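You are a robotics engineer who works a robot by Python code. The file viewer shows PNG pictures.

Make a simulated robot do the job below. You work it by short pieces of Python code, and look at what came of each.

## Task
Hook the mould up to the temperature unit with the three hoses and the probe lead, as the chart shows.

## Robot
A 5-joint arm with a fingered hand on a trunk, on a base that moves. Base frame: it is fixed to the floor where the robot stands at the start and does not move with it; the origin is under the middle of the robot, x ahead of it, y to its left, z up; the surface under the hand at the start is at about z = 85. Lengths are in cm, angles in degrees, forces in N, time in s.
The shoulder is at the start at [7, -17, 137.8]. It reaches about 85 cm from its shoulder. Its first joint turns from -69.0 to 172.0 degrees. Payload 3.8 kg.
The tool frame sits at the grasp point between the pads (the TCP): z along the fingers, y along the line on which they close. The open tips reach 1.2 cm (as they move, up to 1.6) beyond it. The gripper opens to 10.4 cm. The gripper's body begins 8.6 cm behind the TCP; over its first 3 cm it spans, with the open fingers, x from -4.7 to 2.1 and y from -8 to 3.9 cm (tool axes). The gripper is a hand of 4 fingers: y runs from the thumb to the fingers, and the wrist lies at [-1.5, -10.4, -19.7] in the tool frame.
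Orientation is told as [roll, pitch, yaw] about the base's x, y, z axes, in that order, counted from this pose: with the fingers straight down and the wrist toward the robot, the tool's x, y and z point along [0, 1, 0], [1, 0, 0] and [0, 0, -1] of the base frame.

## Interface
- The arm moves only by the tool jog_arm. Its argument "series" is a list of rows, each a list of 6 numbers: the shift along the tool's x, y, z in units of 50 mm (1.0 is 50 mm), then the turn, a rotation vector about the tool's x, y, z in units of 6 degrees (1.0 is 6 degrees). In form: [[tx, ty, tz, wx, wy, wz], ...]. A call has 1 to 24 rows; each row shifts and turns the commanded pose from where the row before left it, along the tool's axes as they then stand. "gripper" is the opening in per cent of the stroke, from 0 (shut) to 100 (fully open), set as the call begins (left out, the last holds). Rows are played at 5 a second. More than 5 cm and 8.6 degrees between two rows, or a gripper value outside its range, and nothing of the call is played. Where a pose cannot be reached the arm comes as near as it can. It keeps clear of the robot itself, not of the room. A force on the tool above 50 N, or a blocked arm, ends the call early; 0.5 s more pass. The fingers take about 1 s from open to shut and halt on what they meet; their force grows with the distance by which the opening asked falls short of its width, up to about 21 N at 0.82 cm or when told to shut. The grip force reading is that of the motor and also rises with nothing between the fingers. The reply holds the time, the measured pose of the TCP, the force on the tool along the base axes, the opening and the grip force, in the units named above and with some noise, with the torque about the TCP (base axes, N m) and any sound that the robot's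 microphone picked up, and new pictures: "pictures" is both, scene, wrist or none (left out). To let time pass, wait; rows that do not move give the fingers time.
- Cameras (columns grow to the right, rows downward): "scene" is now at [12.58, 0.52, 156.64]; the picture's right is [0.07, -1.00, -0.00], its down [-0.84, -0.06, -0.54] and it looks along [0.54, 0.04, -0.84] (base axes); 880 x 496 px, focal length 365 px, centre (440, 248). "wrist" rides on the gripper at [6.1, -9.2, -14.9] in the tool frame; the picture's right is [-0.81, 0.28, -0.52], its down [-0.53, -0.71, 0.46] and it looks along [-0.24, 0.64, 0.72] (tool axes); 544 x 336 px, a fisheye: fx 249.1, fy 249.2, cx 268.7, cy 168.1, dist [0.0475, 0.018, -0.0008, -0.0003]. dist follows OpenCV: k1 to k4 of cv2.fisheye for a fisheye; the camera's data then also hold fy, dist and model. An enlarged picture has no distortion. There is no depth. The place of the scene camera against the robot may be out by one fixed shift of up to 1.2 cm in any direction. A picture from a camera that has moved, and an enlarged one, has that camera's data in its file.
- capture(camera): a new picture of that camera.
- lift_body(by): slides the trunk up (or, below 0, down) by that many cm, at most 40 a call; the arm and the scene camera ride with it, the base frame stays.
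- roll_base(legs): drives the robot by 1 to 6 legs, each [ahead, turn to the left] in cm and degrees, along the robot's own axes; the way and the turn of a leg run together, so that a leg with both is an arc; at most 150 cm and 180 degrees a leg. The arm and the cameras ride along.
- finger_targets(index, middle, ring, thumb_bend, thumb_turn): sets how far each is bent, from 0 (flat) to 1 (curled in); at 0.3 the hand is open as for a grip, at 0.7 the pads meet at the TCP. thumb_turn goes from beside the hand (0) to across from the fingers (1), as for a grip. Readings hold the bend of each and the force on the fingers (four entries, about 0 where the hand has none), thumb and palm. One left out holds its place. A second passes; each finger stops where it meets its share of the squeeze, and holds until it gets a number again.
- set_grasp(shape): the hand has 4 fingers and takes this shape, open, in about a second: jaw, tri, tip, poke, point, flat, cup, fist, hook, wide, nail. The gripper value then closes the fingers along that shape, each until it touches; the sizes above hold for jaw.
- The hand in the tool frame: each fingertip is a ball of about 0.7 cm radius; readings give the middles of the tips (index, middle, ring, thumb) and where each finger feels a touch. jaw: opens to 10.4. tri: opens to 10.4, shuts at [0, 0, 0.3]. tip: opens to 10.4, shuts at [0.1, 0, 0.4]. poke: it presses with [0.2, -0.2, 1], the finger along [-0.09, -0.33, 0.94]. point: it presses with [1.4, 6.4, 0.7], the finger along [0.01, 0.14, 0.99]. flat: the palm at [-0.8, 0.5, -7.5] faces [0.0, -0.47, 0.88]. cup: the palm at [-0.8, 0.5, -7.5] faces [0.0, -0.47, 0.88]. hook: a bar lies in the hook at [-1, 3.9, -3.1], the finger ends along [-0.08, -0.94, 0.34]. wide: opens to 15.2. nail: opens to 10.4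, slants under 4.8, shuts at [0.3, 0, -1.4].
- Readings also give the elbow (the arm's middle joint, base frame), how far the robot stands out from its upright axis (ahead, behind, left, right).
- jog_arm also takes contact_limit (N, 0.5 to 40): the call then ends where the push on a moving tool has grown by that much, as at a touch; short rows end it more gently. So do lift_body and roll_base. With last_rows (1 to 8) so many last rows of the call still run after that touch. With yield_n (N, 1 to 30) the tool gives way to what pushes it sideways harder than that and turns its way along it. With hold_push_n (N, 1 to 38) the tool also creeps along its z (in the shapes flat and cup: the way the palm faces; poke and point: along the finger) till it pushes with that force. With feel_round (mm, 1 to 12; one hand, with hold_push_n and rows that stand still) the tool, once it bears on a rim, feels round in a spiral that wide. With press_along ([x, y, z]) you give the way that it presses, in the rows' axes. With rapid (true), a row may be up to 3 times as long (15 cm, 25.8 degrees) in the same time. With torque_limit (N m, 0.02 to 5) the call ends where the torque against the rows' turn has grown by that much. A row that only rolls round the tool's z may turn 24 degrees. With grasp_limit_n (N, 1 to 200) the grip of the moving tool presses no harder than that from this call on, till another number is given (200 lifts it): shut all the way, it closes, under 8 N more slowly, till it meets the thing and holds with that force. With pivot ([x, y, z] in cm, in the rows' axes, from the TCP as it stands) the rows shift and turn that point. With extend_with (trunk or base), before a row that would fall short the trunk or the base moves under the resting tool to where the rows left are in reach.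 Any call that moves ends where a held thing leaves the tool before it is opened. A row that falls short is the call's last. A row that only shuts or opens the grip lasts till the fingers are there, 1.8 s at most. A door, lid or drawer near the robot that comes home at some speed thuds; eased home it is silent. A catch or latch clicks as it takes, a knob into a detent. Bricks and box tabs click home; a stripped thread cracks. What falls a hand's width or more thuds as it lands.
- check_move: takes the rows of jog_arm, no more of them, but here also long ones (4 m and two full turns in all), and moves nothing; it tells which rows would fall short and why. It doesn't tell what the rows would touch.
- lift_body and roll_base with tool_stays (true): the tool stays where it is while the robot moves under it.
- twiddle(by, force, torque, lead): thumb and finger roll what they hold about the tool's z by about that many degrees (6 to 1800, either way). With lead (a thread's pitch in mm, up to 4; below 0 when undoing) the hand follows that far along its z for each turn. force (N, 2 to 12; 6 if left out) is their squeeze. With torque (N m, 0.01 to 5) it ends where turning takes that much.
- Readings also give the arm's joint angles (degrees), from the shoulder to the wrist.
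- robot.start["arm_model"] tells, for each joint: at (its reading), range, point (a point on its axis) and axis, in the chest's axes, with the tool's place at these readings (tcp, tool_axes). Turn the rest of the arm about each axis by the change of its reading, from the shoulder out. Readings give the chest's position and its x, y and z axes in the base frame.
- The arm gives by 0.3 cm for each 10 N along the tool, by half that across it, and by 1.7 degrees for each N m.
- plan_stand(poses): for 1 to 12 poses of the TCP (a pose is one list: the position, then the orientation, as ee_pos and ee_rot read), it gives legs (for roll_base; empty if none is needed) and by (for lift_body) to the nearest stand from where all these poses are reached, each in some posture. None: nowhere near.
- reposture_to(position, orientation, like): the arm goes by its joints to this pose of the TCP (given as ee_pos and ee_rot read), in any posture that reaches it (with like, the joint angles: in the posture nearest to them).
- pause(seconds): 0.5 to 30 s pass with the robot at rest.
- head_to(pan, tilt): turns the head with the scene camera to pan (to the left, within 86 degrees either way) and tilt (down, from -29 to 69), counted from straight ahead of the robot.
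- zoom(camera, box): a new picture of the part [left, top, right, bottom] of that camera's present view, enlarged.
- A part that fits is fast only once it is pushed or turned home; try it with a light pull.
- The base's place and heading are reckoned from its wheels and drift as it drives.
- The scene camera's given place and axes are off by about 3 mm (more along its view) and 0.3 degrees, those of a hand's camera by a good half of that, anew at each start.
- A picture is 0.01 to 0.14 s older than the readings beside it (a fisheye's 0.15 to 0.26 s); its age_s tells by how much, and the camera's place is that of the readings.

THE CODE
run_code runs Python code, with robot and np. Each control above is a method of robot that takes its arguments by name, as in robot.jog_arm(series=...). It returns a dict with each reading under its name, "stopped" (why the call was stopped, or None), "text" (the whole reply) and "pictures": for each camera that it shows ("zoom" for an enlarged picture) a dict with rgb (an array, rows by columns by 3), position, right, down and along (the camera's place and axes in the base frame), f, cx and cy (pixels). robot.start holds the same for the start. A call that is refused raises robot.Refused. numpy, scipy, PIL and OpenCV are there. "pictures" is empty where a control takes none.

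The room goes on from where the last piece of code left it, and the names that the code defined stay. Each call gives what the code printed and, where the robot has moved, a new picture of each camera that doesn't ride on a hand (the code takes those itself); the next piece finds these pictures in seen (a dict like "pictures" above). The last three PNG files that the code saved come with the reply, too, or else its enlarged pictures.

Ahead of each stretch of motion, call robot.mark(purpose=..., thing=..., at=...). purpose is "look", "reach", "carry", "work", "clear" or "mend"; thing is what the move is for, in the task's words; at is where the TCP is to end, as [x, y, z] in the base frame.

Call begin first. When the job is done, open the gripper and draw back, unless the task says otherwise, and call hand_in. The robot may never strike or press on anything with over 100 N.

Request:
begin()

```text
The code runs in /workdir/runs/start0.
time_s: 0.0
ee_pos: [36.1, -34.13, 98.05]
ee_rot: [0.0, 0.0, -0.1]
force: [-0.4, -0.6, 0.4]
torque: [-0.02, -0.03, 0.02]
finger_gap: 10.36
gripper_force: 0.0
shape: jaw
bend: [0.3, 0.3, 0.3, 0.3, 0.97]
finger forces: [0.0, 0.0, 0.1, 0.1, 0.0, 0.1]
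fingertips: [[0.57, 5.78, 0.36], [-1.08, 5.86, 0.42], [-2.87, 5.92, -0.02], [0.0, -5.83, 0.18]]
joint angles: [-53.0, 99.0, 0.0, 127.5, 0.0, -37.5, 99.0]
elbow: [13.1, -50.22, 138.73]
trunk travel left (down, up): [-83.0, 11.0]
robot x, y, heading: [0.07, 0.11, 0.2]
stands out: [43.8, 27.2, 30.9, 57.8]
chest position: [-0.01, 0.03, 137.71]
chest axes: [[1.0, 0.0, 0.0], [0.0, 1.0, 0.0003], [0.0, -0.0003, 1.0]]
head pan, tilt: [4.3, 57.5]
at 0 s; pictures: scene
```

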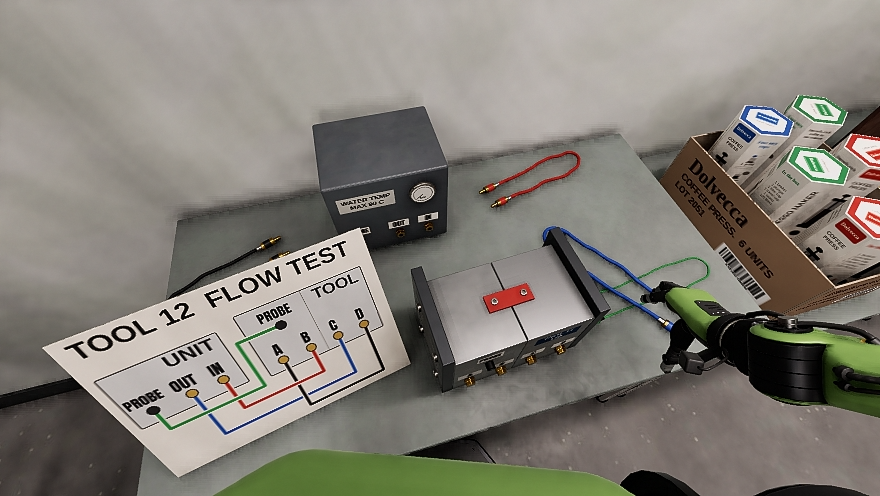

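```python
from PIL import Image
import json
print(robot.start.keys())
print(robot.start['arm_model'])
print({k:v for k,v in robot.start['pictures']['scene'].items() if k!='rgb'})
def save(p,n):
    Image.fromarray(np.asarray(p['rgb']).astype(np.uint8)).save(n)
def Z(box,n,cam='scene'):
    r=robot.zoom(camera=cam,box=box)
    p=r['pictures']['zoom']; save(p,n); return p
z1=Z([30,220,420,480],'z1.png')
z2=Z([400,230,640,410],'z2.png')
z3=Z([300,150,480,270],'z3.png')
print({k:v for k,v in z1.items() if k!='rgb'}, z1['rgb'].shape)
```

```text
dict_keys(['stopped', 'text', 'time_s', 'ee_pos', 'ee_rot', 'force', 'torque', 'finger_gap', 'gripper_force', 'shape', 'bend', 'finger forces', 'fingertips', 'joint angles', 'elbow', 'trunk travel left (down, up)', 'robot x, y, heading', 'stands out', 'chest position', 'chest axes', 'head pan, tilt', 'pictures', 'arm_model'])
{'at': [-52.98, 98.99, 0.0, 127.55, 0.0, -37.53, 98.99], 'range': [[-66.0, 170.0], [-23.0, 147.0], [0.0, 0.0], [2.0, 144.0], [0.0, 0.0], [-115.0, 115.0], [-172.0, 172.0]], 'point': [[7.0, -10.01, 0.01], [7.0, -16.92, 0.01], [8.27, -26.98, 0.97], [13.02, -50.46, 0.85], [18.04, -47.32, -6.64], [25.78, -35.72, -19.95], [29.09, -35.72, -24.34]], 'axis': [[0.0, -1.0, 0.0003], [-0.6021, 0.0002, 0.7984], [0.0, 0.0, 0.0], [0.7886, 0.1565, 0.5946], [0.0, 0.0, 0.0], [0.7886, 0.1565, 0.5946], [0.6021, 0.0, -0.7984]], 'slides': [False, False, False, False, False, False, False], 'tcp': [36.23, -34.22, -39.67], 'tool_axes': [[-0.0002, 1.0, -0.0001], [1.0, 0.0002, 0.0003], [0.0003, -0.0001, -1.0]]}
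{'position': array([ 12.58,   0.52, 156.64]), 'right': array([ 7.420e-02, -9.972e-01, -3.000e-04]), 'down': array([-0.841 , -0.0624, -0.5375]), 'along': array([ 0.536 ,  0.0401, -0.8433]), 'f': 365.0, 'cx': 440.0, 'cy': 248.0, 'age_s': 0.021}
{'position': array([ 12.58,   0.52, 156.64]), 'right': array([ 7.420e-02, -9.972e-01, -3.000e-04]), 'down': array([-0.841 , -0.0624, -0.5375]), 'along': array([ 0.536 ,  0.0401, -0.8433]), 'f': 696.3, 'cx': 839.4, 'cy': 53.4, 'age_s': 0.021} (496, 880, 3)
at 0 s; pictures: z1.png, z2.png, z3.png
```

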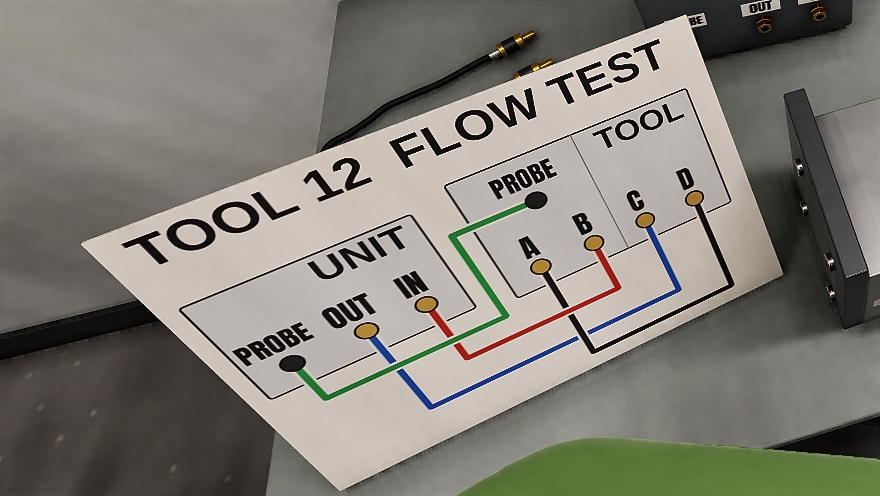

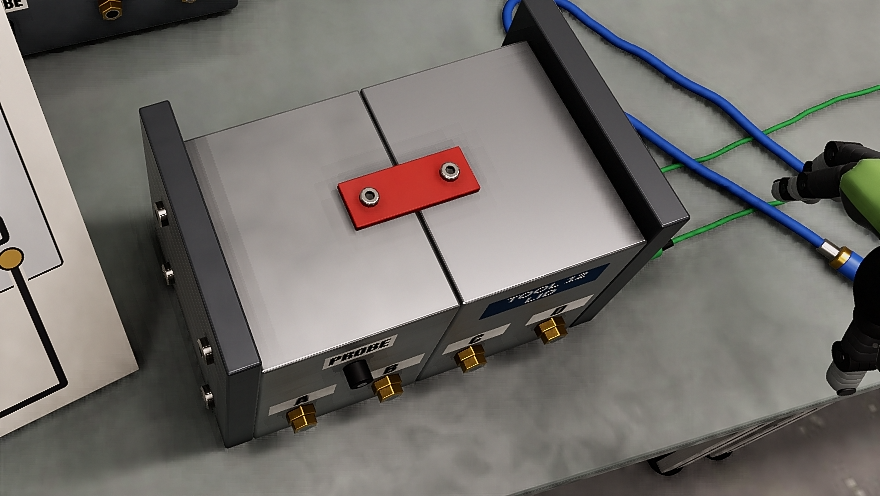

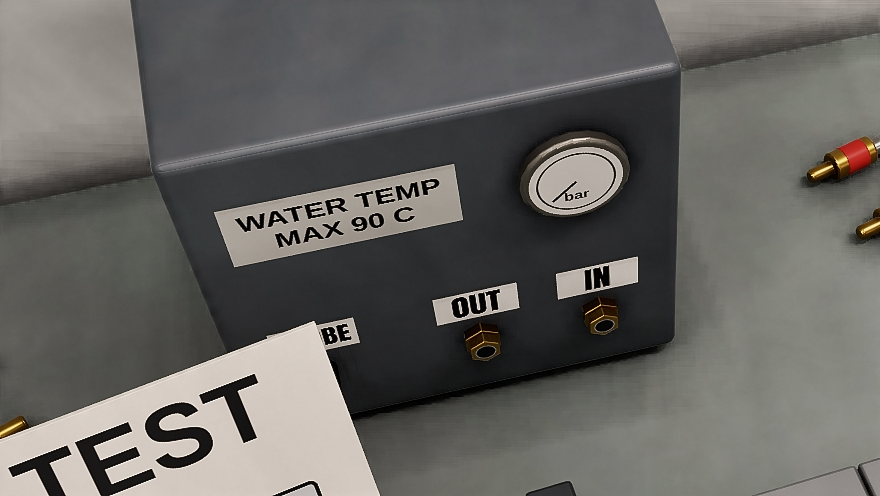

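```python
z4=Z([460,140,606,222],'z4.png')
z5=Z([160,215,306,305],'z5.png')
z6=Z([560,230,760,380],'z6.png')
```

```text
at 0 s; pictures: z4.png, z5.png, z6.png
```

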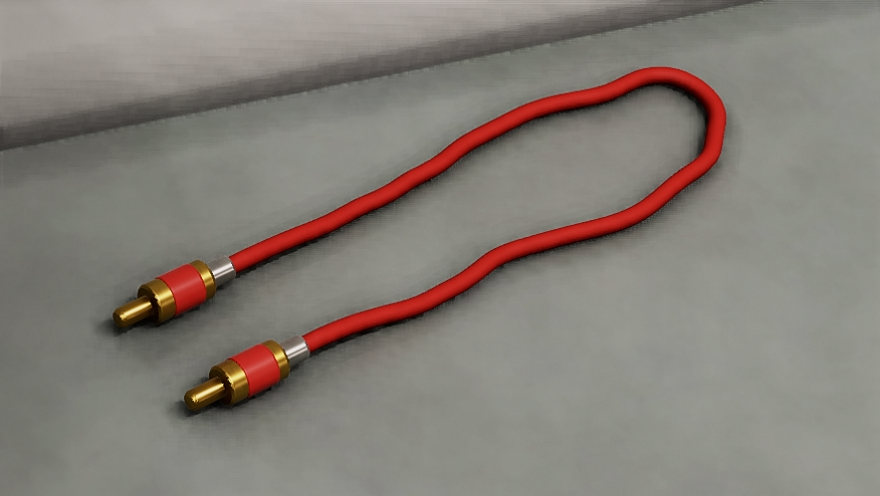

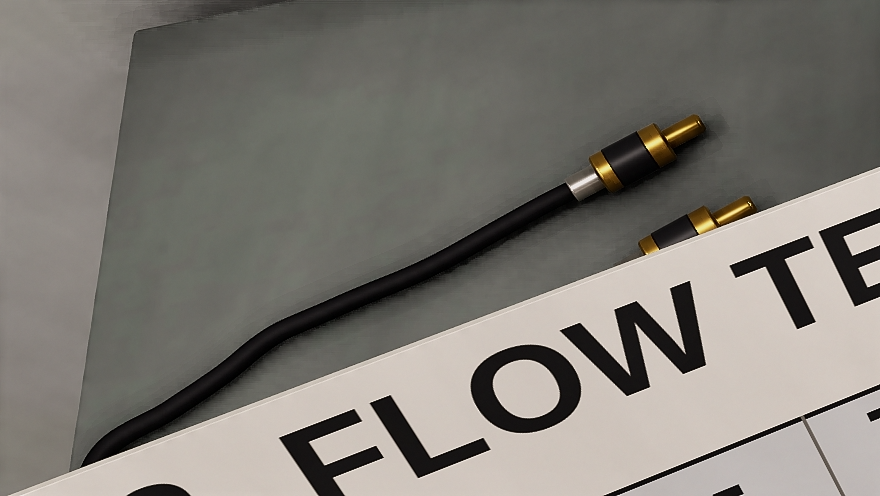

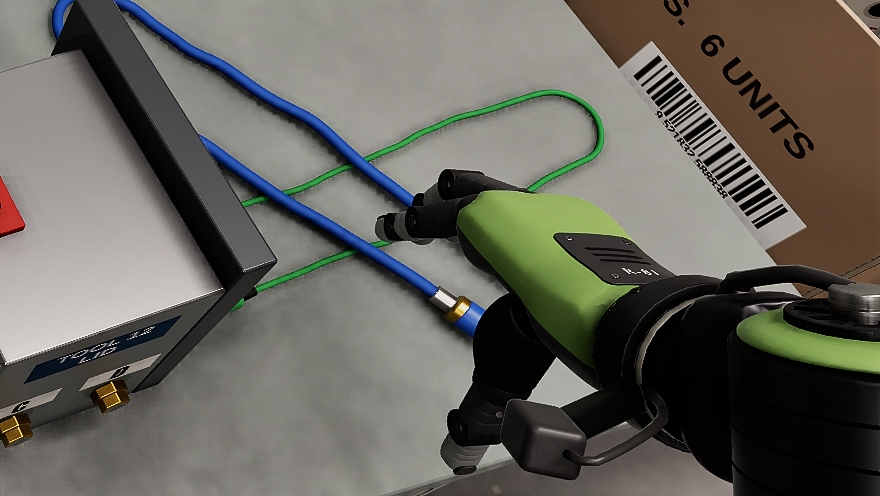

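```python
z7=Z([445,320,591,402],'z7.png')
r=robot.capture(camera='wrist'); w0=r['pictures']['wrist']; save(w0,'w0.png')
print({k:v for k,v in w0.items() if k!='rgb'})
z8=Z([0,0,544,336],'z8.png','wrist')
print({k:v for k,v in z8.items() if k!='rgb'})
```

```text
{'position': array([ 27.17, -28.08, 113.14]), 'right': array([ 0.2755, -0.8104,  0.517 ]), 'down': array([-0.7122, -0.5334, -0.4565]), 'along': array([ 0.6457, -0.2424, -0.7241]), 'f': 249.1, 'cx': 268.7, 'cy': 168.1, 'fy': 249.2, 'dist': array([ 0.0475,  0.018 , -0.0008, -0.0003]), 'model': 'fisheye', 'age_s': 0.226}
{'position': array([ 27.17, -28.08, 113.14]), 'right': array([ 0.2755, -0.8104,  0.517 ]), 'down': array([-0.7122, -0.5334, -0.4565]), 'along': array([ 0.6457, -0.2424, -0.7241]), 'f': 126.9, 'cx': 271.8, 'cy': 271.8, 'age_s': 0.226}
at 0 s; pictures: z7.png, w0.png, z8.png
```

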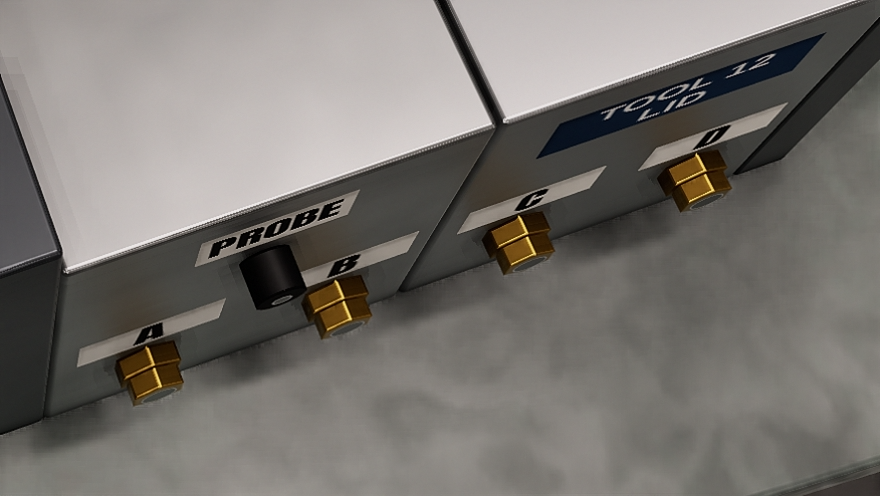

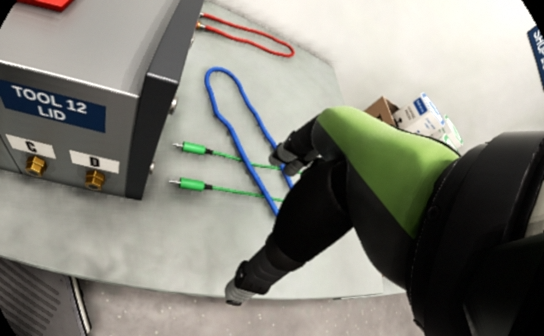

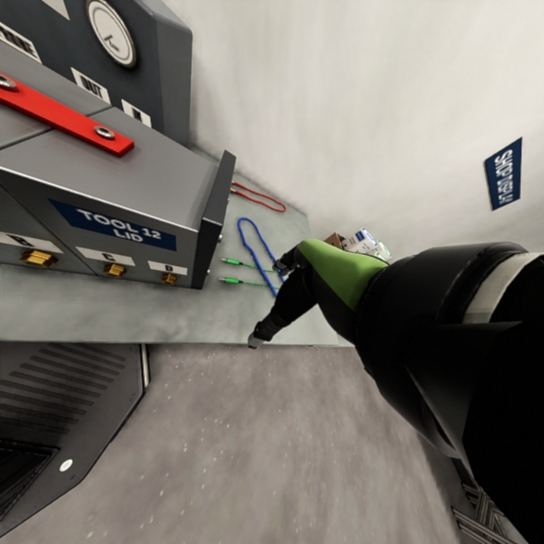

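```python
import cv2
from scipy.spatial.transform import Rotation as Rot
np.set_printoptions(precision=2,suppress=True,linewidth=160)
def ray(p,u,v):
    if p.get('model')=='fisheye':
        K=np.array([[p['f'],0,p['cx']],[0,p['fy'],p['cy']],[0,0,1]])
        x,y=cv2.fisheye.undistortPoints(np.array([[[u,v]]],float),K,np.array(p['dist'],float))[0,0]
    else:
        x=(u-p['cx'])/p['f']; y=(v-p['cy'])/p['f']
    d=np.array(p['along'])+x*np.array(p['right'])+y*np.array(p['down'])
    return np.array(p['position'],float),d/np.linalg.norm(d)
def onz(p,u,v,z):
    o,d=ray(p,u,v); return o+d*(z-o[2])/d[2]
def onplane(p,u,v,p0,n):
    o,d=ray(p,u,v); return o+d*np.dot(np.array(p0)-o,n)/np.dot(d,n)
def proj(p,X):
    X=np.atleast_2d(X)-np.array(p['position']); c=np.stack([X@p['right'],X@p['down'],X@p['along']],1)
    if p.get('model')=='fisheye':
        r=np.hypot(c[:,0],c[:,1]); th=np.arctan2(r,c[:,2]); k=p['dist']
        td=th*(1+k[0]*th**2+k[1]*th**4+k[2]*th**6+k[3]*th**8)
        return np.stack([p['cx']+p['f']*td*c[:,0]/r,p['cy']+p['fy']*td*c[:,1]/r],1)
    return np.stack([p['cx']+p['f']*c[:,0]/c[:,2],p['cy']+p['f']*c[:,1]/c[:,2]],1)
def tri(obs):
    A=np.zeros((3,3));b=np.zeros(3)
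    for p,u,v in obs:
        o,d=ray(p,u,v); M=np.eye(3)-np.outer(d,d); A+=M; b+=M@o
    X=np.linalg.solve(A,b)
    res=[np.linalg.norm(np.cross(X-ray(p,u,v)[0],ray(p,u,v)[1])) for p,u,v in obs]
    return X,np.array(res)
s0=robot.start['pictures']['scene']
for n,(u,v) in dict(tblFL=(178,220),tblFR=(620,132),tblNR=(745,325),tblN1=(440,443),tblN2=(670,368),tblL=(140,470),chartBL=(178,477),chartBR=(411,364),unitBR=(447,232),mouldFL=(443,392)).items():
    print(n,onz(s0,u,v,85))
print('red1',onz(z4,115,319,85.9),onz(z4,232,266,85.9))
print('red2',onz(z4,187,402,85.9),onz(z4,305,345,85.9))
print('blk1',onz(z5,703,123,85.9),onz(z5,571,189,85.9))
print('blk2',onz(z5,754,204,85.9),onz(z5,645,250,85.9))
print('blue1',onz(z6,437,294,85.9),onz(z6,472,320,85.9))
print('green',onz(w0,173,146,85.6),onz(w0,214,152,85.6),onz(w0,169,182,85.6),onz(w0,213,187,85.6))
print('D',tri([(z7,703,203),(w0,94,184)]))
print('C',tri([(z7,527,267),(w0,33,170)]))
print('mould corner top',tri([(z2,645,240),(w0,139,94)]))
print('mould corner bottom',tri([(z7,736,174),(w0,126,197)]))
wz1=Z([0,60,230,230],'wz1.png','wrist')
wz2=Z([150,100,310,240],'wz2.png','wrist')
```

```text
tblFL [61.47 68.48 85.  ]
tblFR [102.03 -45.47  85.  ]
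tblNR [ 44.07 -59.85  85.  ]
tblN1 [18.07  0.95 85.  ]
tblN2 [ 34.09 -42.23  85.  ]
tblL [10.35 50.84 85.  ]
chartBL [ 9.85 44.02 85.  ]
chartBR [31.15  7.55 85.  ]
unitBR [62.77  2.59 85.  ]
mouldFL [26.48  1.01 85.  ]
red1 [74.89 -4.79 85.9 ] [78.25 -9.75 85.9 ]
red2 [70.62 -7.82 85.9 ] [ 74.04 -12.74  85.9 ]
blk1 [57.74 41.31 85.9 ] [54.08 45.77 85.9 ]
blk2 [53.93 37.95 85.9 ] [51.43 41.74 85.9 ]
blue1 [ 43.71 -42.07  85.9 ] [ 42.16 -43.78  85.9 ]
green [ 45.78 -23.97  85.6 ] [ 48.64 -28.99  85.6 ] [ 41.07 -26.19  85.6 ] [ 43.76 -31.2   85.6 ]
D (array([ 34.31, -20.44,  89.25]), array([0.3, 0.3]))
C (array([ 31.87, -14.85,  89.47]), array([0.27, 0.27]))
mould corner top (array([ 36.65, -22.61, 101.37]), array([0.21, 0.21]))
mould corner bottom (array([ 36.6 , -22.94,  84.99]), array([0.18, 0.18]))
at 0 s; pictures: wz1.png, wz2.png
```

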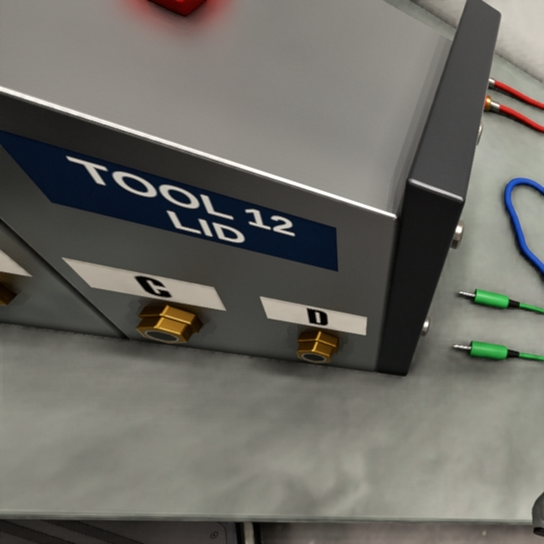

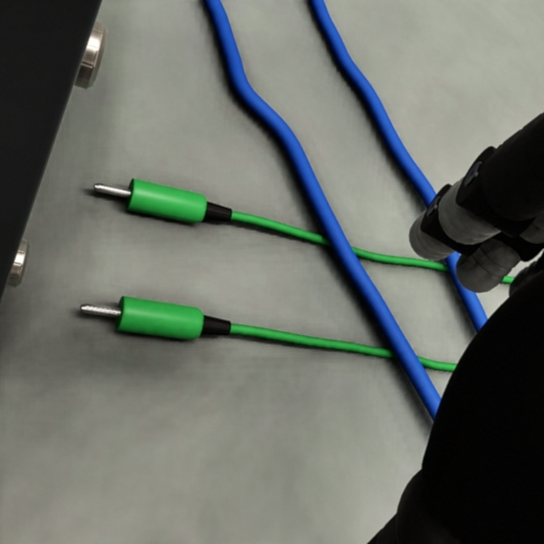

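```python
from scipy.optimize import least_squares
AM=robot.start['arm_model']
JI=[0,1,3,5,6]
Q0=np.array(AM['at'])[JI]; RNG=np.array(AM['range'])[JI]
PT=np.array(AM['point'])[JI]; AX=np.array(AM['axis'])[JI]; AX/=np.linalg.norm(AX,axis=1)[:,None]
T0=np.array(AM['tcp']); R0=Rot.from_matrix(np.array(AM['tool_axes']).T).as_matrix()
def rotm(a,t):
    K=np.array([[0,-a[2],a[1]],[a[2],0,-a[0]],[-a[1],a[0],0]]); return np.eye(3)+np.sin(t)*K+(1-np.cos(t))*K@K
def Rz(d): return rotm([0,0,1],np.radians(d))
def fk_chest(q):
    R=np.eye(3); t=np.zeros(3); pts=[]
    for i in range(5):
        pts.append(R@PT[i]+t)
        Ri=rotm(AX[i],np.radians(q[i]-Q0[i])); t=R@(PT[i]-Ri@PT[i])+t; R=R@Ri
    return R@T0+t,R@R0,pts
def fk(q,h,base):
    p,R,pts=fk_chest(q); B=Rz(base[2]); o=np.array([base[0],base[1],h])
    return B@p+o,B@R,[B@x+o for x in pts]
RB=np.array([[0,1,0],[1,0,0],[0,0,-1]],float).T
def rpy2R(r): return Rot.from_euler('xyz',r,degrees=True).as_matrix()@RB
def R2rpy(R): return Rot.from_matrix(R@RB.T).as_euler('xyz',degrees=True)
p,R,pts=fk_chest([0,0,0,0,0]); print(p,R,pts)
# hose lengths
def plen(p,px,z):
    P=np.array([onz(p,u,v,z) for u,v in px]); return np.linalg.norm(np.diff(P,axis=0),axis=1).sum(),P
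L,Pred=plen(z4,[(232,266),(330,224),(440,163),(470,138),(540,106),(605,93),(650,74),(690,82),(716,110),(712,155),(640,212),(560,238),(505,252),(450,288),(410,308),(360,320),(305,345)],85.4); print('red',L,Pred[[6,8]])
L,Pbl=plen(s0,[(664,322),(630,300),(590,275),(560,255),(544,238),(548,228),(565,231),(585,245),(612,260),(630,273),(651,291),(672,308)],85.4); print('blue',L,Pbl)
L,Pg=plen(s0,[(575,297),(612,290),(640,275),(670,263),(697,257),(709,268),(700,280),(660,296),(610,315)],85.3); print('green',L,Pg)
L,Pk=plen(z5,[(571,189),(490,235),(420,271),(340,303),(275,335),(220,378),(160,415),(115,438),(88,462)],85.4); print('black part',L,Pk)
# mould
for n,(u,v) in dict(FL=(261,372),FR=(645,240),BL=(187,143),BR=(530,42)).items(): print(n,onz(z2,u,v,101.2))
for n,(u,v) in dict(plFL=(229,377),plFL2=(260,366),plBL=(140,108),plFR=(690,216),plFR2=(663,228)).items(): print(n,onz(z2,u,v,102.2))
print(onz(z2,226,447,85),onz(z2,254,440,85))
# unit
print('unit bottom',onz(z3,673,345,85),onz(z3,362,416,85))
```

```text
[  3.47 -15.45 -84.34] [[-0.   0.8 -0.6]
 [ 1.  -0.  -0. ]
 [-0.  -0.6 -0.8]] [array([  7.  , -10.01,   0.01]), array([  7.  , -16.92,   0.01]), array([  9.96, -16.93, -33.95]), array([  7.  , -16.94, -62.3 ]), array([  7.  , -16.94, -67.8 ])]
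red 53.087194210735376 [[ 92.   -29.18  85.4 ]
 [ 89.86 -31.92  85.4 ]]
blue 64.62018552687194 [[ 43.32 -43.2   85.4 ]
 [ 47.8  -37.26  85.4 ]
 [ 53.26 -29.67  85.4 ]
 [ 58.   -23.59  85.4 ]
 [ 62.46 -20.31  85.4 ]
 [ 65.45 -21.5   85.4 ]
 [ 64.86 -25.46  85.4 ]
 [ 61.18 -29.67  85.4 ]
 [ 57.53 -35.21  85.4 ]
 [ 54.42 -38.59  85.4 ]
 [ 50.28 -42.2   85.4 ]
 [ 46.59 -45.66  85.4 ]]
green 62.5628045235934 [[ 47.69 -25.75  85.3 ]
 [ 49.95 -33.92  85.3 ]
 [ 54.13 -40.75  85.3 ]
 [ 57.76 -48.18  85.3 ]
 [ 59.83 -54.73  85.3 ]
 [ 57.09 -56.54  85.3 ]
 [ 53.84 -53.6   85.3 ]
 [ 49.27 -43.9   85.3 ]
 [ 44.1  -32.48  85.3 ]]
black part 19.91261241258916 [[54.38 46.09 85.4 ]
 [51.93 48.65 85.4 ]
 [50.05 50.88 85.4 ]
 [48.35 53.53 85.4 ]
 [46.73 55.54 85.4 ]
 [44.7  56.9  85.4 ]
 [42.96 58.53 85.4 ]
 [41.88 59.83 85.4 ]
 [40.82 60.4  85.4 ]]
FL [ 27.29  -0.62 101.2 ]
FR [ 36.52 -22.56 101.2 ]
BL [ 40.85   4.66 101.2 ]
BR [ 49.92 -17.13 101.2 ]
plFL [ 26.64   1.08 102.2 ]
plFL2 [ 27.33  -0.53 102.2 ]
plBL [ 42.54   7.7  102.2 ]
plFR [ 37.78 -24.98 102.2 ]
plFR2 [ 36.91 -23.29 102.2 ]
[26.43  1.14 85.  ] [27.02 -0.72 85.  ]
unit bottom [62.33  2.72 85.  ] [56.21 19.79 85.  ]
at 0 s; pictures: none, as the robot has not moved
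```

```python
def hd(a): return np.array([np.cos(np.radians(a)),np.sin(np.radians(a)),0])
nU=hd(19.7); pU=np.array([62.33,2.72,85])
print('unit top corners',onplane(z3,153,168,pU,nU),onplane(z3,681,68,pU,nU))
print('OUT base',onplane(z3,483,339,pU,nU),'IN base',onplane(z3,601,312,pU,nU))
print('OUT mouth',onplane(z3,486,351,pU-1.6*nU,nU),'IN mouth',onplane(z3,604,324,pU-1.6*nU,nU))
print('unit back top',onz(s0,313,126,110),onz(s0,424,106,110))
# chart: bottom corners on the table; top corners from a rectangle fit
cBL=onz(z1,341,490,85); cBR=onz(z1,783,274,85); print(cBL,cBR,np.linalg.norm(cBL-cBR))
def f(x):
    o,d1=ray(z1,82,243); o,d2=ray(z1,688,16); o,d3=ray(z1,341,490); o,d4=ray(z1,783,274)
    TL=o+d1*x[0];TR=o+d2*x[1];BL=o+d3*x[2];BR=cBR
    f.r=(TL,TR,BL,BR)
    return np.r_[(TR-TL)-(BR-BL)]
r=least_squares(f,[60,60,80]); f(r.x); print(r.fun,f.r,np.linalg.norm(f.r[0]-f.r[2]))
z9=Z([345,190,465,258],'z9.png')
z10=Z([330,240,476,400],'z10.png')
z11=Z([100,330,330,496],'z11.png')
```

```text
unit top corners [ 54.37  24.94 107.39] [ 62.35   2.67 107.04]
OUT base [58.7  12.85 89.7 ] IN base [60.93  6.64 89.76]
OUT mouth [57.17 12.39 90.83] IN mouth [59.35  6.31 90.87]
unit back top [ 68.2   29.19 110.  ] [ 75.82   8.47 110.  ]
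[ 9.88 43.91 85.  ] [31.21  7.67 85.  ] 42.0522339664303
[0. 0. 0.] (array([ 22.9 ,  51.06, 111.51]), array([ 44.21,  15.09, 111.05]), array([ 9.9 , 43.63, 85.46]), array([31.21,  7.67, 85.  ])) 30.047713127226086
at 0 s; pictures: z9.png, z10.png, z11.png
```

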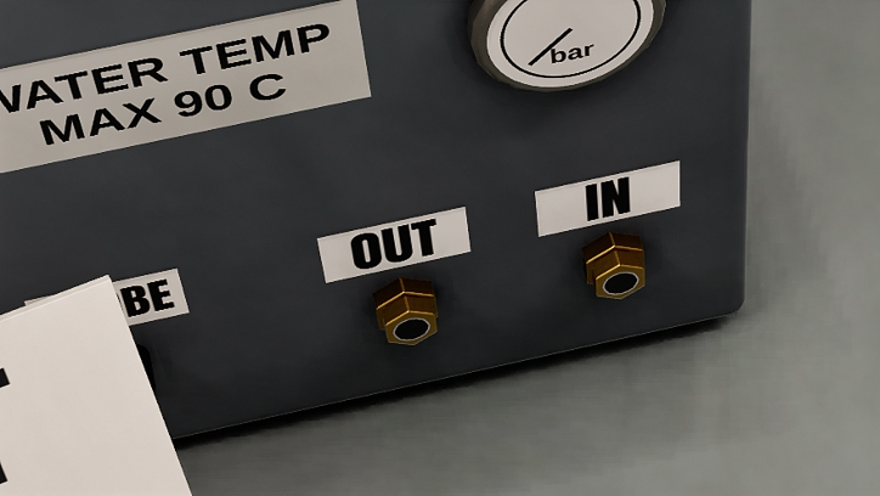

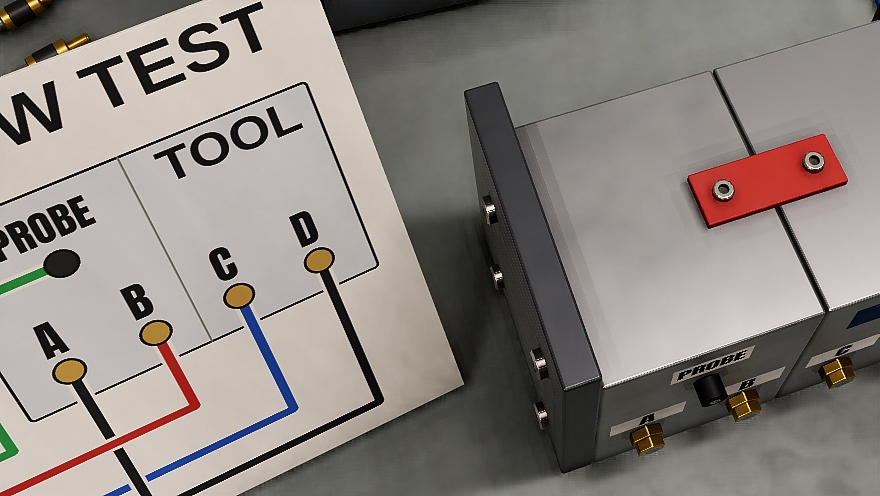

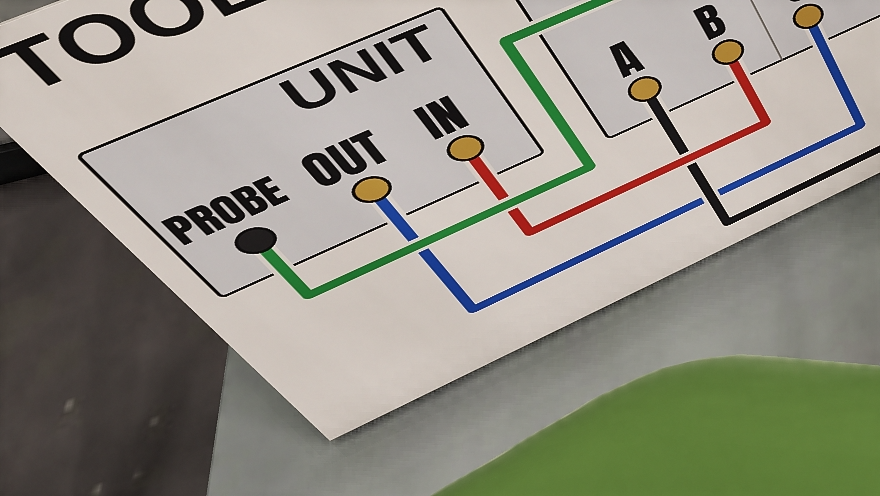

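```python
from PIL import ImageDraw
WT=R0.T@(PT[3]-T0); AT=R0.T@AX[4]; print(WT,AT)
def state(r):
    q=np.array(r['joint angles'])[JI]; b=np.array(r['robot x, y, heading'],float); 
    cp=np.array(r['chest position']); ax=np.array(r['chest axes'])
    return q,cp[2],np.array([cp[0],cp[1],np.degrees(np.arctan2(ax[0][1],ax[0][0]))])
q,h,b=state(robot.start); p,R,pts=fk(q,h,b); print(p,R2rpy(R),pts)
HS=[(WT+AT*0,5.2),(WT+AT*5,4.2),(WT+AT*8,3.6),(WT+AT*11,3.4),(WT+AT*14,3.3),(np.array([6.1,-9.2,-14.9])+1.0*np.array([.24,-.64,-.72]),2.3)]
def draw_spheres(pic,S,name,sc=1):
    im=Image.fromarray(np.asarray(pic['rgb']).astype(np.uint8)); im=im.resize((im.width*sc,im.height*sc)); d=ImageDraw.Draw(im)
    for c,r_ in S:
        uv=proj(pic,c)[0]*sc; rr=sc*pic['f']*r_/np.dot(c-pic['position'],pic['along'])
        d.ellipse([uv[0]-rr,uv[1]-rr,uv[0]+rr,uv[1]+rr],outline=(255,0,255))
    im.save(name)
zh=Z([610,260,880,430],'zh.png')
S=[(p+R@c,r_) for c,r_ in HS]+[(p+R@np.array(t),0.7) for t in robot.start['fingertips']]+[(pts[3]+(pts[2]-pts[3])*t,4.5) for t in (0.3,0.6,1)]
draw_spheres(zh,S,'zh.png',2)
zb=Z([420,360,760,496],'zb.png')
```

```text
[ -1.5  -10.44 -19.72] [-0.   0.6  0.8]
[ 36.22 -34.22  98.02] [-0.02 -0.   -0.  ] [array([  6.99,  -9.98, 137.72]), array([  6.99, -16.89, 137.72]), array([ 13.01, -50.43, 138.56]), array([ 25.78, -35.71, 117.75]), array([ 29.08, -35.71, 113.36])]
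at 0 s; pictures: zh.png, zb.png
```

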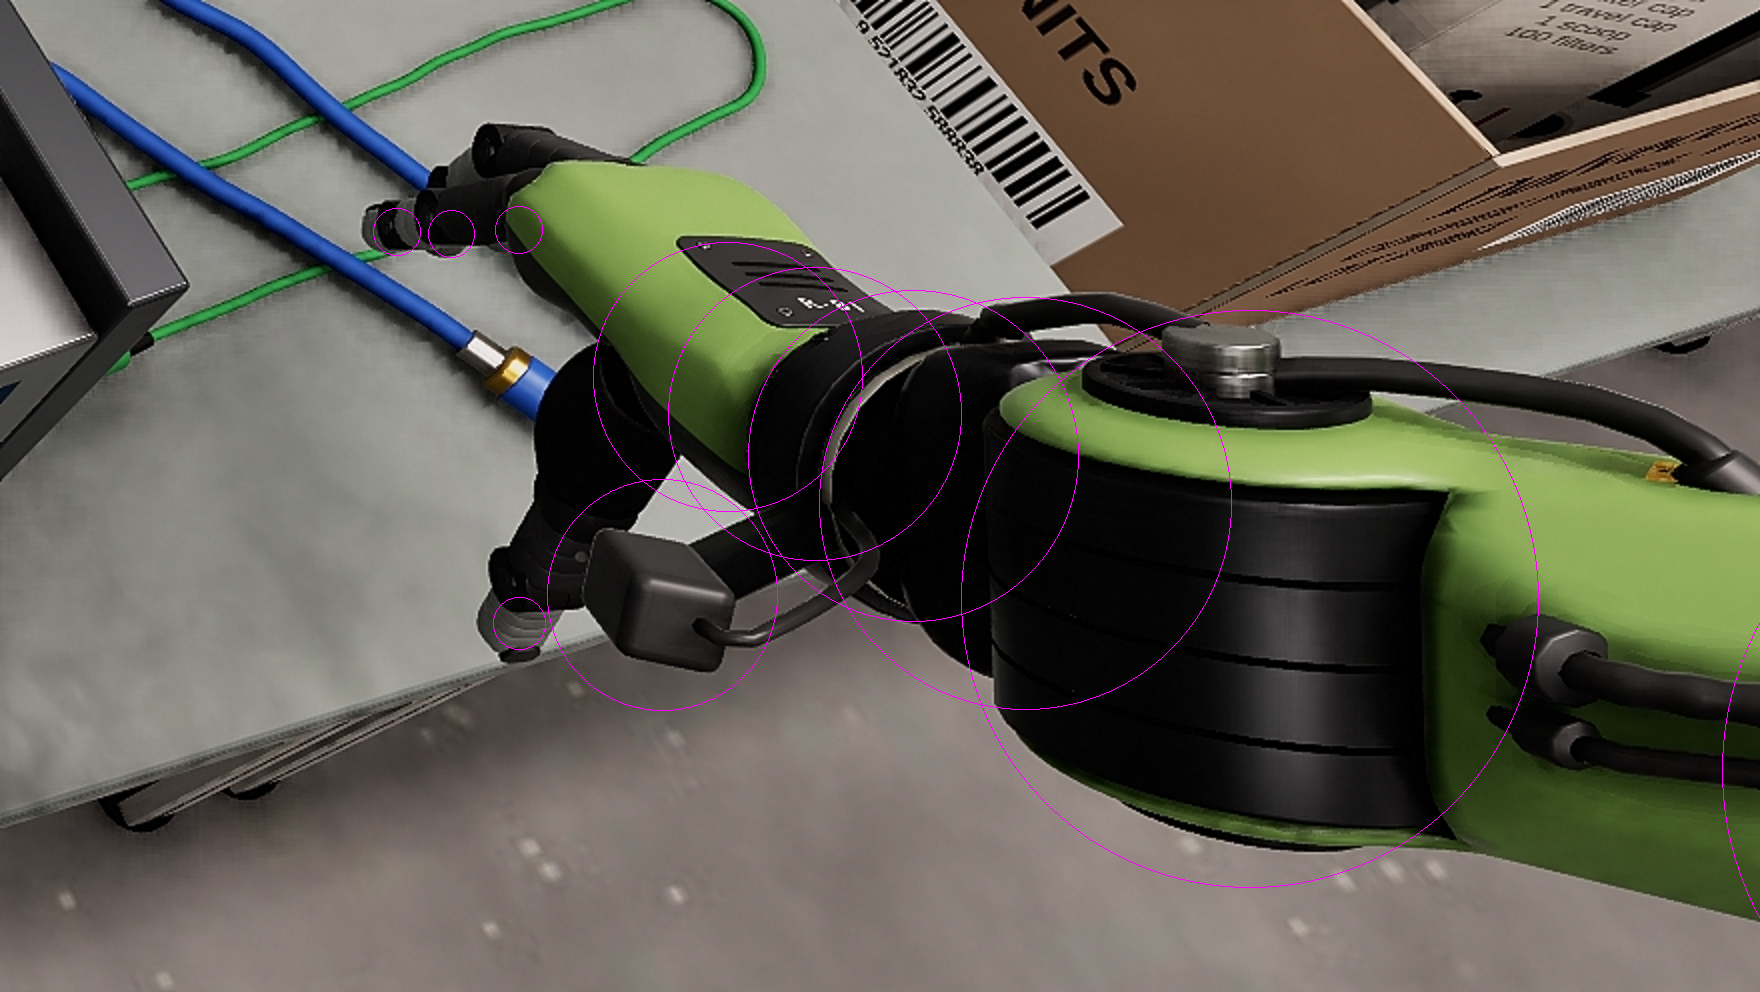

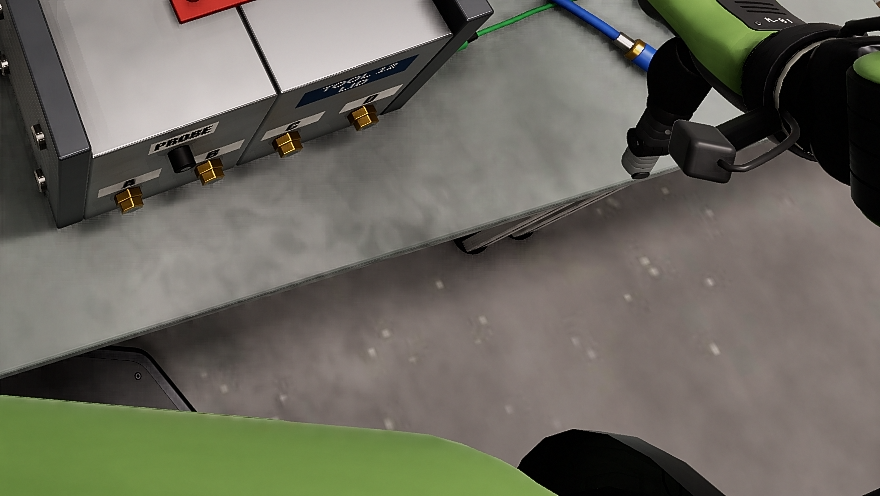

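```python
lib=r'''
import numpy as np
S0=np.array([7.0,-16.93,0.0]); E0=np.array([2.96,-33.96]); L2=28.51
WT=np.array([-1.5,-10.44,-19.72]); AT=np.array([0,0.6021,0.7984]); AT/=np.linalg.norm(AT)
LO=np.array([-66,-23,2,-115,-172.]); HI=np.array([170,147,144,115,172.])
F0=np.array([-2.96,-28.36]); L1=np.hypot(*E0); L2=np.hypot(*F0)
A1=np.arctan2(E0[0],-E0[1]); A2=np.arctan2(F0[0],-F0[1])
def hd(a):
    a=np.radians(a); return np.stack([np.cos(a),np.sin(a),0*a],-1)
def toolR(head,tilt,phi,opt=1):
    """plug axis f at heading head; hand leans back by tilt; phi rolls about the plug axis (+ brings the wrist over the TCP); opt +1: plug along +x of tool, -1: along -x"""
    head,tilt,phi=np.broadcast_arrays(np.array(head,float),np.array(tilt,float),np.array(phi,float))
    f=hd(head); y0=hd(head-90*opt); dn=np.zeros_like(f); dn[...,2]=-1
    c=np.cos(np.radians(phi))[...,None]; s=np.sin(np.radians(phi))[...,None]
    y=c*y0+s*dn; z0=c*dn-s*y0
    c=np.cos(np.radians(tilt))[...,None]; s=np.sin(np.radians(tilt))[...,None]
    z=c*z0+s*f; x=np.cross(y,z)
    return np.stack([x,y,z],-1)
def rzv(v,deg):
    a=np.radians(deg); c,s=np.cos(a),np.sin(a)
    return np.stack([c*v[...,0]-s*v[...,1],s*v[...,0]+c*v[...,1],v[...,2]+0*c],-1)
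def ikv(p,R,bx,by,bh,h,br):
    bx,by,bh,h=np.broadcast_arrays(*[np.array(t,float) for t in (bx,by,bh,h)])
    o=np.stack([bx,by,h],-1)
    Ww=p+R@WT
    W=rzv(Ww-o,-bh)-S0; a=rzv(R@AT,-bh); tx=rzv(R[...,0],-bh)
    d=np.linalg.norm(W,axis=-1)
    cb=(d*d-L1*L1-L2*L2)/(2*L1*L2); ok=np.abs(cb)<1
    bend=np.arccos(np.clip(cb,-1,1)); q4=bend+A1-A2
    vx=E0[0]+L2*np.sin(A2+q4); vz=E0[1]-L2*np.cos(A2+q4)
    s2=W[...,1]/vz; ok=ok&(np.abs(s2)<1)
    q2=np.arcsin(np.clip(s2,-1,1)); 
    if br: q2=np.pi-q2
    q1=np.arctan2(W[...,0],-W[...,2])-np.arctan2(vx,-vz*np.cos(q2)); q1=(q1+np.pi*0.7)%(2*np.pi)-np.pi*0.7
    c1,s1,c2,s2=np.cos(q1),np.sin(q1),np.cos(q2),np.sin(q2)
    ex=np.stack([c1,0*c1,s1],-1); ey=np.stack([-s1*s2*-1,c2,-s2*c1],-1); ez=np.cross(ex,ey)
    g=np.degrees(np.arcsin(np.clip((a*ey).sum(-1),-1,1)))
    q6=np.arctan2((a*ex).sum(-1),-(a*ez).sum(-1))-q4; q6=(q6+np.pi)%(2*np.pi)-np.pi
    q7=np.arctan2((np.cross(ey,tx)*a).sum(-1),(ey*tx).sum(-1))
    q=np.degrees(np.stack([q1,q2,q4,q6,q7],-1))
    marg=np.minimum(q-LO,HI-q); marg[...,2]=np.minimum(q[...,2]-22,144-q[...,2]); marg=np.where(ok,marg.min(-1),-99)
    El=rzv(S0+E0[0]*ex+E0[1]*ez,bh)+o; Sh=rzv(S0+0*W,bh)+o
    return dict(q=q,g=g,marg=marg,El=El,Sh=Sh,W=Ww+0*El,n=rzv(ey,bh))
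def box(c,head,half,pitch=0):
    f=hd(np.array(float(head))); l=hd(np.array(head+90.)); u=np.array([0,0,1.]); a=np.radians(pitch)
    return (np.array(c,float),np.stack([np.cos(a)*f-np.sin(a)*u,l,np.sin(a)*f+np.cos(a)*u],1),np.array(half,float))
def dbox(P,b):
    d=np.abs((P-b[0])@b[1])-b[2]
    return np.linalg.norm(np.maximum(d,0),axis=-1)+np.minimum(d.max(-1),0)
CAM=np.array([6.1,-9.2,-14.9])+0.8*np.array([.24,-.64,-.72])
HAND=[(WT,5.6),(WT+AT*5,4.2),(WT+AT*8,3.7),(WT+AT*11,3.4),(WT+AT*14,3.2),(CAM,2.1),(np.array([3,-8,-15.5]),1.3),
      (np.array([0.8,2.3,-6.3]),1.6),(np.array([-3.2,2.3,-6.3]),1.6),(np.array([0.5,-4,-7.5]),1.9),(np.array([0,-4.2,-4]),1.3),(np.array([0.8,3.6,-3]),1.0),(np.array([-1.1,3.6,-3]),1.0),(np.array([-3,3.6,-3]),1.0)]
HC=np.array([c for c,r in HAND]); HR=np.array([r for c,r in HAND])
def handclear(p,R,OB):
    P=p[...,None,:]+np.einsum('...ij,kj->...ki',R,HC)
    return np.min([(dbox(P,b)-HR).min(-1) for b in OB.values()],0)
def armclear(k,OB):
    P=[k['W']+(k['El']-k['W'])*t for t in (.2,.4,.6,.8,1)]+[k['El']+(k['Sh']-k['El'])*t for t in (.25,.5,.75,1)]
    P=np.stack(P,-2); r=np.array([4.6,4.6,4.8,5,6,5.5,5.5,5.5,6.5])
    return np.min([(dbox(P,b)-r).min(-1) for b in OB.values()],0)
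'''
open('lib.py','w').write(lib); exec(lib)
# verify
rng=np.random.default_rng(0)
for i in range(4):
    q=LO+(HI-LO)*rng.random(5); q[2]=30+q[2]*.7; p,R,pts=fk(q,130,[3,4,25]); k=ikv(p,R,3,4,25,130,q[1]>90); print(q,k['q'],k['g'],np.linalg.norm(k['El']-pts[2]))
TH=20.3
def UV(u,v,z=0): return u*hd(TH)+v*hd(TH+90)+np.array([0,0,z])
def uv(P): return np.array([np.dot(P[:2],hd(TH)[:2]),np.dot(P[:2],hd(TH+90)[:2])])
OB=dict(table=box(UV(49.2,-17,83),TH,[32,61,2]),
 mould=box([38.65,-8.9,93.2],22.2,[7.3,12,8.2]),
 plateL=box([34.9,3.4,93.6],22.2,[8.6,1,8.6]),plateR=box([45.3,-21,93.6],22.2,[8.6,1,8.6]),
 unit=box(np.array([58.35,13.8,96.1])+9*hd(19.7),19.7,[9,11.9,11.1]),
 chart=box([27.05,29.4,98.2],30.5,[0.6,21,15],30),
 wall=box(UV(90,0,100),TH,[7,300,100]),
 carton=box(UV(45,-97,95),TH,[25,18,25]))
print(dbox(np.array([[44.21,15.09,111.05],[9.9,43.6,85.4]]),OB['chart']))
print(uv(onz(s0,692,138,100)),uv(onz(s0,838,285,100)),uv(onz(s0,660,182,85)),uv(onz(s0,776,315,85)))
```

```text
[  84.32   22.86   35.47 -111.2   107.76] [  84.31   22.86   35.53 -111.25  107.77] -0.038387629261161765 0.030512332539127378
[149.41  80.13 103.91  10.03 149.66] [149.57  79.93 103.9   10.01 149.56] 0.20509315543379164 0.08905196126362155
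[ 126.54  -22.53  116.63 -107.28   79.  ] [ 126.54  -22.58  116.57 -107.23   78.98] -0.05331618667819215 0.018219922120986085
[-24.55 123.74  85.22 -46.07 -26.6 ] [-24.52 123.76  85.22 -46.06 -26.61] 0.018503044694059164 0.012308950329898113
[ 0.04 -0.06]
[ 59.35 -77.19] [ 20.37 -77.83] [ 59.65 -77.77] [ 20.6  -79.16]
at 0 s; pictures: none, as the robot has not moved
```

```python
nM=hd(22.2); lM=hd(112.2); pM=np.array([27.29,-0.62,85])
for n,(u,v) in dict(A=(156,394),B=(344,328),C=(528,264),D=(705,201)).items(): 
    X=onplane(z7,u,v,pM-1.6*nM,nM); print(n,X,(X-pM)@lM)
X=onplane(z7,281,299,pM-2.2*nM,nM); print('P',X,(X-pM)@lM, onplane(z7,265,258,pM,nM))
SOCK=dict(A=([26.9,-4.0,89.4],22.2),B=([29.15,-9.55,89.4],22.2),C=([31.5,-15.2,89.4],22.2),D=([33.8,-20.8,89.4],22.2),MP=([27.5,-7.0,96.5],22.2),
 IN=([59.35,6.31,90.5],19.7),OUT=([57.17,12.39,90.5],19.7),UP=([54.2,20,90.5],19.7))
TG={k:(np.array(v[0])-1.6*hd(v[1]),v[1]) for k,v in SOCK.items()}
PK=dict(red1=([76.6,-7.3,86.1],124.),red2=([72.3,-10.3,86.1],124.),gr1=([47.2,-26.5,85.9],120.),gr2=([42.4,-28.7,85.9],119.),bl1=([42.1,-43.9,86.1],-132.),bl2=([45.2,-47,86.1],-135.),bk1=([55.9,43.5,86.1],-50.6),bk2=([52.3,40.3,86.1],-55.))
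OBn={k:v for k,v in OB.items() if k!='table'}
phis=np.arange(-15,80,15)
for k in ['A','D','MP','IN','OUT','UP']:
  for opt in (1,-1):
    print(k,opt,'phi',phis)
    for th in (0,10,20,30):
        p,a=TG[k]; R=toolR(a,th,phis,opt); 
        print('  ',th,np.minimum(handclear(p+0*R[:,0],R,OBn),handclear(p-3*hd(a)+0*R[:,0],R,OBn)).round(1))
phis=np.array([-15,0,15])
for k,(p,a) in PK.items():
  for opt in (1,-1):
    print(k,opt,[handclear(np.array(p)+np.zeros((3,3)),toolR(a,th,phis,opt),OBn).round(1) for th in (0,10,20,30)])
```

```text
A [26.84 -3.75 90.7 ] -2.7296227673040465
B [29.03 -9.13 90.9 ] -8.536328998222867
C [ 31.24 -14.54  91.02] -14.382183906056062
D [ 33.4  -19.82  91.36] -20.089385270543488
P [ 27.17  -6.14 100.72] -5.0615602517688165 [29.62 -6.33 95.42]
A 1 phi [-15   0  15  30  45  60  75]
   0 [ 0.9  0.8  0.9  0.9  0.9  0.9 -1. ]
   10 [ 2.   2.   2.   2.   2.   2.  -0.5]
   20 [2.6 2.6 2.6 2.6 2.6 2.6 1.1]
   30 [3.1 3.1 3.1 3.1 3.1 3.1 3.1]
A -1 phi [-15   0  15  30  45  60  75]
   0 [-2.  -1.6 -1.6 -1.6 -1.8 -0.9 -0.8]
   10 [-0.3 -0.3 -0.5 -0.3 -0.2 -0.2 -0.2]
   20 [0.5 0.4 0.4 0.4 0.5 0.4 0.4]
   30 [1.1 1.1 1.1 1.1 1.2 1.2 1.1]
D 1 phi [-15   0  15  30  45  60  75]
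   0 [-1.7  0.9  0.9  0.9  0.9  1.2  1.2]
   10 [-0.8  2.   2.1  2.2  2.2  2.3  2.2]
   20 [1.  2.6 2.8 2.8 2.8 2.8 2.7]
   30 [3.1 3.2 3.3 3.4 3.4 3.4 3.2]
D -1 phi [-15   0  15  30  45  60  75]
   0 [-1.5 -1.6 -1.6 -1.6 -1.6 -1.9 -2.4]
   10 [-0.4 -0.4 -0.4 -0.4 -0.4 -0.4 -0.4]
   20 [0.5 0.5 0.5 0.5 0.5 0.5 0.5]
   30 [1.2 1.2 1.2 1.2 1.2 1.2 1.2]
MP 1 phi [-15   0  15  30  45  60  75]
   0 [1.4 1.8 1.6 1.5 1.5 1.5 1.5]
   10 [2.6 2.6 2.6 2.6 2.6 2.6 2.6]
   20 [3.2 3.2 3.2 3.2 3.2 3.2 3.2]
   30 [3.7 3.7 3.7 3.7 3.7 3.7 3.7]
MP -1 phi [-15   0  15  30  45  60  75]
   0 [-0.1 -0.1 -0.7 -0.9 -1.  -1.  -1. ]
   10 [0.5 0.5 0.5 0.2 0.1 0.1 0.1]
   20 [1.1 1.1 1.1 1.1 1.1 1.1 1.1]
   30 [1.8 1.8 1.8 1.8 1.7 1.7 1.8]
IN 1 phi [-15   0  15  30  45  60  75]
   0 [-5.2 -3.3 -1.3 -0.6 -1.   0.8  1.3]
   10 [-2.4 -2.4 -0.5  0.2 -0.4  1.9  1.1]
   20 [-4.2 -3.   1.1  1.6  1.2  2.2  0.1]
   30 [-6.  -3.1 -0.9  1.3  0.9 -0.2 -2. ]
IN -1 phi [-15   0  15  30  45  60  75]
   0 [-1.6 -1.7 -2.5 -2.4 -2.5 -2.8 -3.9]
   10 [-0.5 -0.5 -0.5 -0.5 -0.5 -0.8 -0.5]
   20 [-0.8 -0.1  0.4  0.4  0.4 -2.9 -1.8]
   30 [-2.8 -2.7 -0.6  0.7  1.1 -2.8 -4.6]
OUT 1 phi [-15   0  15  30  45  60  75]
   0 [-1.5 -3.3 -1.3 -0.6 -1.1 -2.7 -0.6]
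   10 [-1.3 -3.3 -3.1  0.2 -0.4 -2.2  0.2]
   20 [-3.2 -5.5 -4.2  1.2  1.1  0.5  0.3]
   30 [-5.  -5.2 -4.8 -0.8 -0.4  0.1 -1.8]
OUT -1 phi [-15   0  15  30  45  60  75]
   0 [-2.5 -2.5 -2.5 -2.4 -2.5 -2.8 -2.5]
   10 [-0.5 -0.5 -0.5 -0.5 -1.2 -1.9 -0.5]
   20 [-0.5  0.1  0.4  0.4 -4.2 -3.3 -2.1]
   30 [-2.5 -2.4 -0.6  0.5 -4.  -5.9 -3.5]
UP 1 phi [-15   0  15  30  45  60  75]
   0 [ 1.   1.  -1.1 -0.7 -1.  -2.7 -5. ]
   10 [ 0.2 -2.1 -3.2 -3.8 -0.4 -2.2 -2.2]
   20 [-2.  -4.4 -6.2 -4.9 -1.7  0.   0.1]
   30 [-3.8 -6.1 -5.4 -5.8 -3.  -2.3 -2.6]
UP -1 phi [-15   0  15  30  45  60  75]
   0 [-3.7 -2.3 -2.2 -2.2 -1.9 -0.6 -0.6]
   10 [-0.2 -0.2 -0.2 -2.4 -2.1 -0.7 -0. ]
   20 [-0.4 -1.4 -1.5 -4.  -3.6 -2.5 -0.9]
   30 [-2.4 -2.3 -1.6 -4.9 -5.8 -4.7 -2.7]
red1 1 [array([5.7, 8.4, 7.2]), array([7.7, 8.4, 7.5]), array([8.9, 8.3, 7.5]), array([8.6, 8.2, 7.6])]
red1 -1 [array([-6.3, -1.7,  3.6]), array([-7.1, -2.5,  2.8]), array([-7.8, -3.3,  1.8]), array([-8.2, -4.1,  0.7])]
red2 1 [array([1.4, 5.9, 8.8]), array([ 4.2,  7.6, 11.3]), array([ 5. ,  8.7, 12.6]), array([ 6.6,  9.8, 12.6])]
red2 -1 [array([-1.2,  3.4,  7.2]), array([-2. ,  2.6,  7.9]), array([-2.7,  1.8,  6.9]), array([-3.1,  1. ,  5.8])]
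gr1 1 [array([ 2.3,  0.1, -0.9]), array([3.2, 1.1, 0.7]), array([3.7, 3.6, 3.3]), array([4.2, 4.1, 4. ])]
gr1 -1 [array([-1.6, -1.9, -1.2]), array([0.7, 0.8, 1.5]), array([2.4, 2.5, 2.6]), array([3.1, 3.2, 3.3])]
gr2 1 [array([2.6, 2.4, 1.2]), array([3.5, 3.3, 1.8]), array([4. , 3.9, 3.8]), array([4.5, 4.4, 4.3])]
gr2 -1 [array([-3.7, -1.5, -0.9]), array([-0.3,  1.1,  1.8]), array([2.5, 2.8, 3.1]), array([3.2, 3.4, 3.8])]
bl1 1 [array([ 4.9,  9.1, 12.6]), array([ 6.6, 10.7, 12.3]), array([ 8.4, 12.2, 12. ]), array([10.1, 12.7, 11.9])]
bl1 -1 [array([3.2, 5.6, 9.4]), array([1.4, 4.3, 7.9]), array([0.1, 2.7, 6.5]), array([-2.9,  0.5,  5.1])]
bl2 1 [array([0.5, 4.8, 9.6]), array([ 2. ,  6.2, 11. ]), array([ 3.6,  7.6, 12.1]), array([ 5.3,  8.8, 13. ])]
bl2 -1 [array([ 6.2,  9.5, 12.8]), array([ 4.3,  8. , 12.2]), array([ 1.9,  6.1, 10.9]), array([0.6, 4.6, 9.6])]
bk1 1 [array([-4. ,  0.5,  5.7]), array([-2.7,  1.6,  6.6]), array([-1.4,  2.7,  7.4]), array([0. , 3.7, 8. ])]
bk1 -1 [array([6.4, 6.5, 8.2]), array([6.2, 8.7, 9.5]), array([6.2, 8.5, 9.7]), array([6.6, 8.6, 9.8])]
bk2 1 [array([0.1, 4.6, 8.3]), array([ 1.1,  5.5, 10.7]), array([ 2.2,  6.3, 11.2]), array([ 3.4,  7.1, 11.5])]
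bk2 -1 [array([2.3, 4.7, 6.8]), array([2.1, 4.5, 8.9]), array([2.3, 4.6, 8.6]), array([3. , 5. , 8.4])]
at 0 s; pictures: none, as the robot has not moved
```

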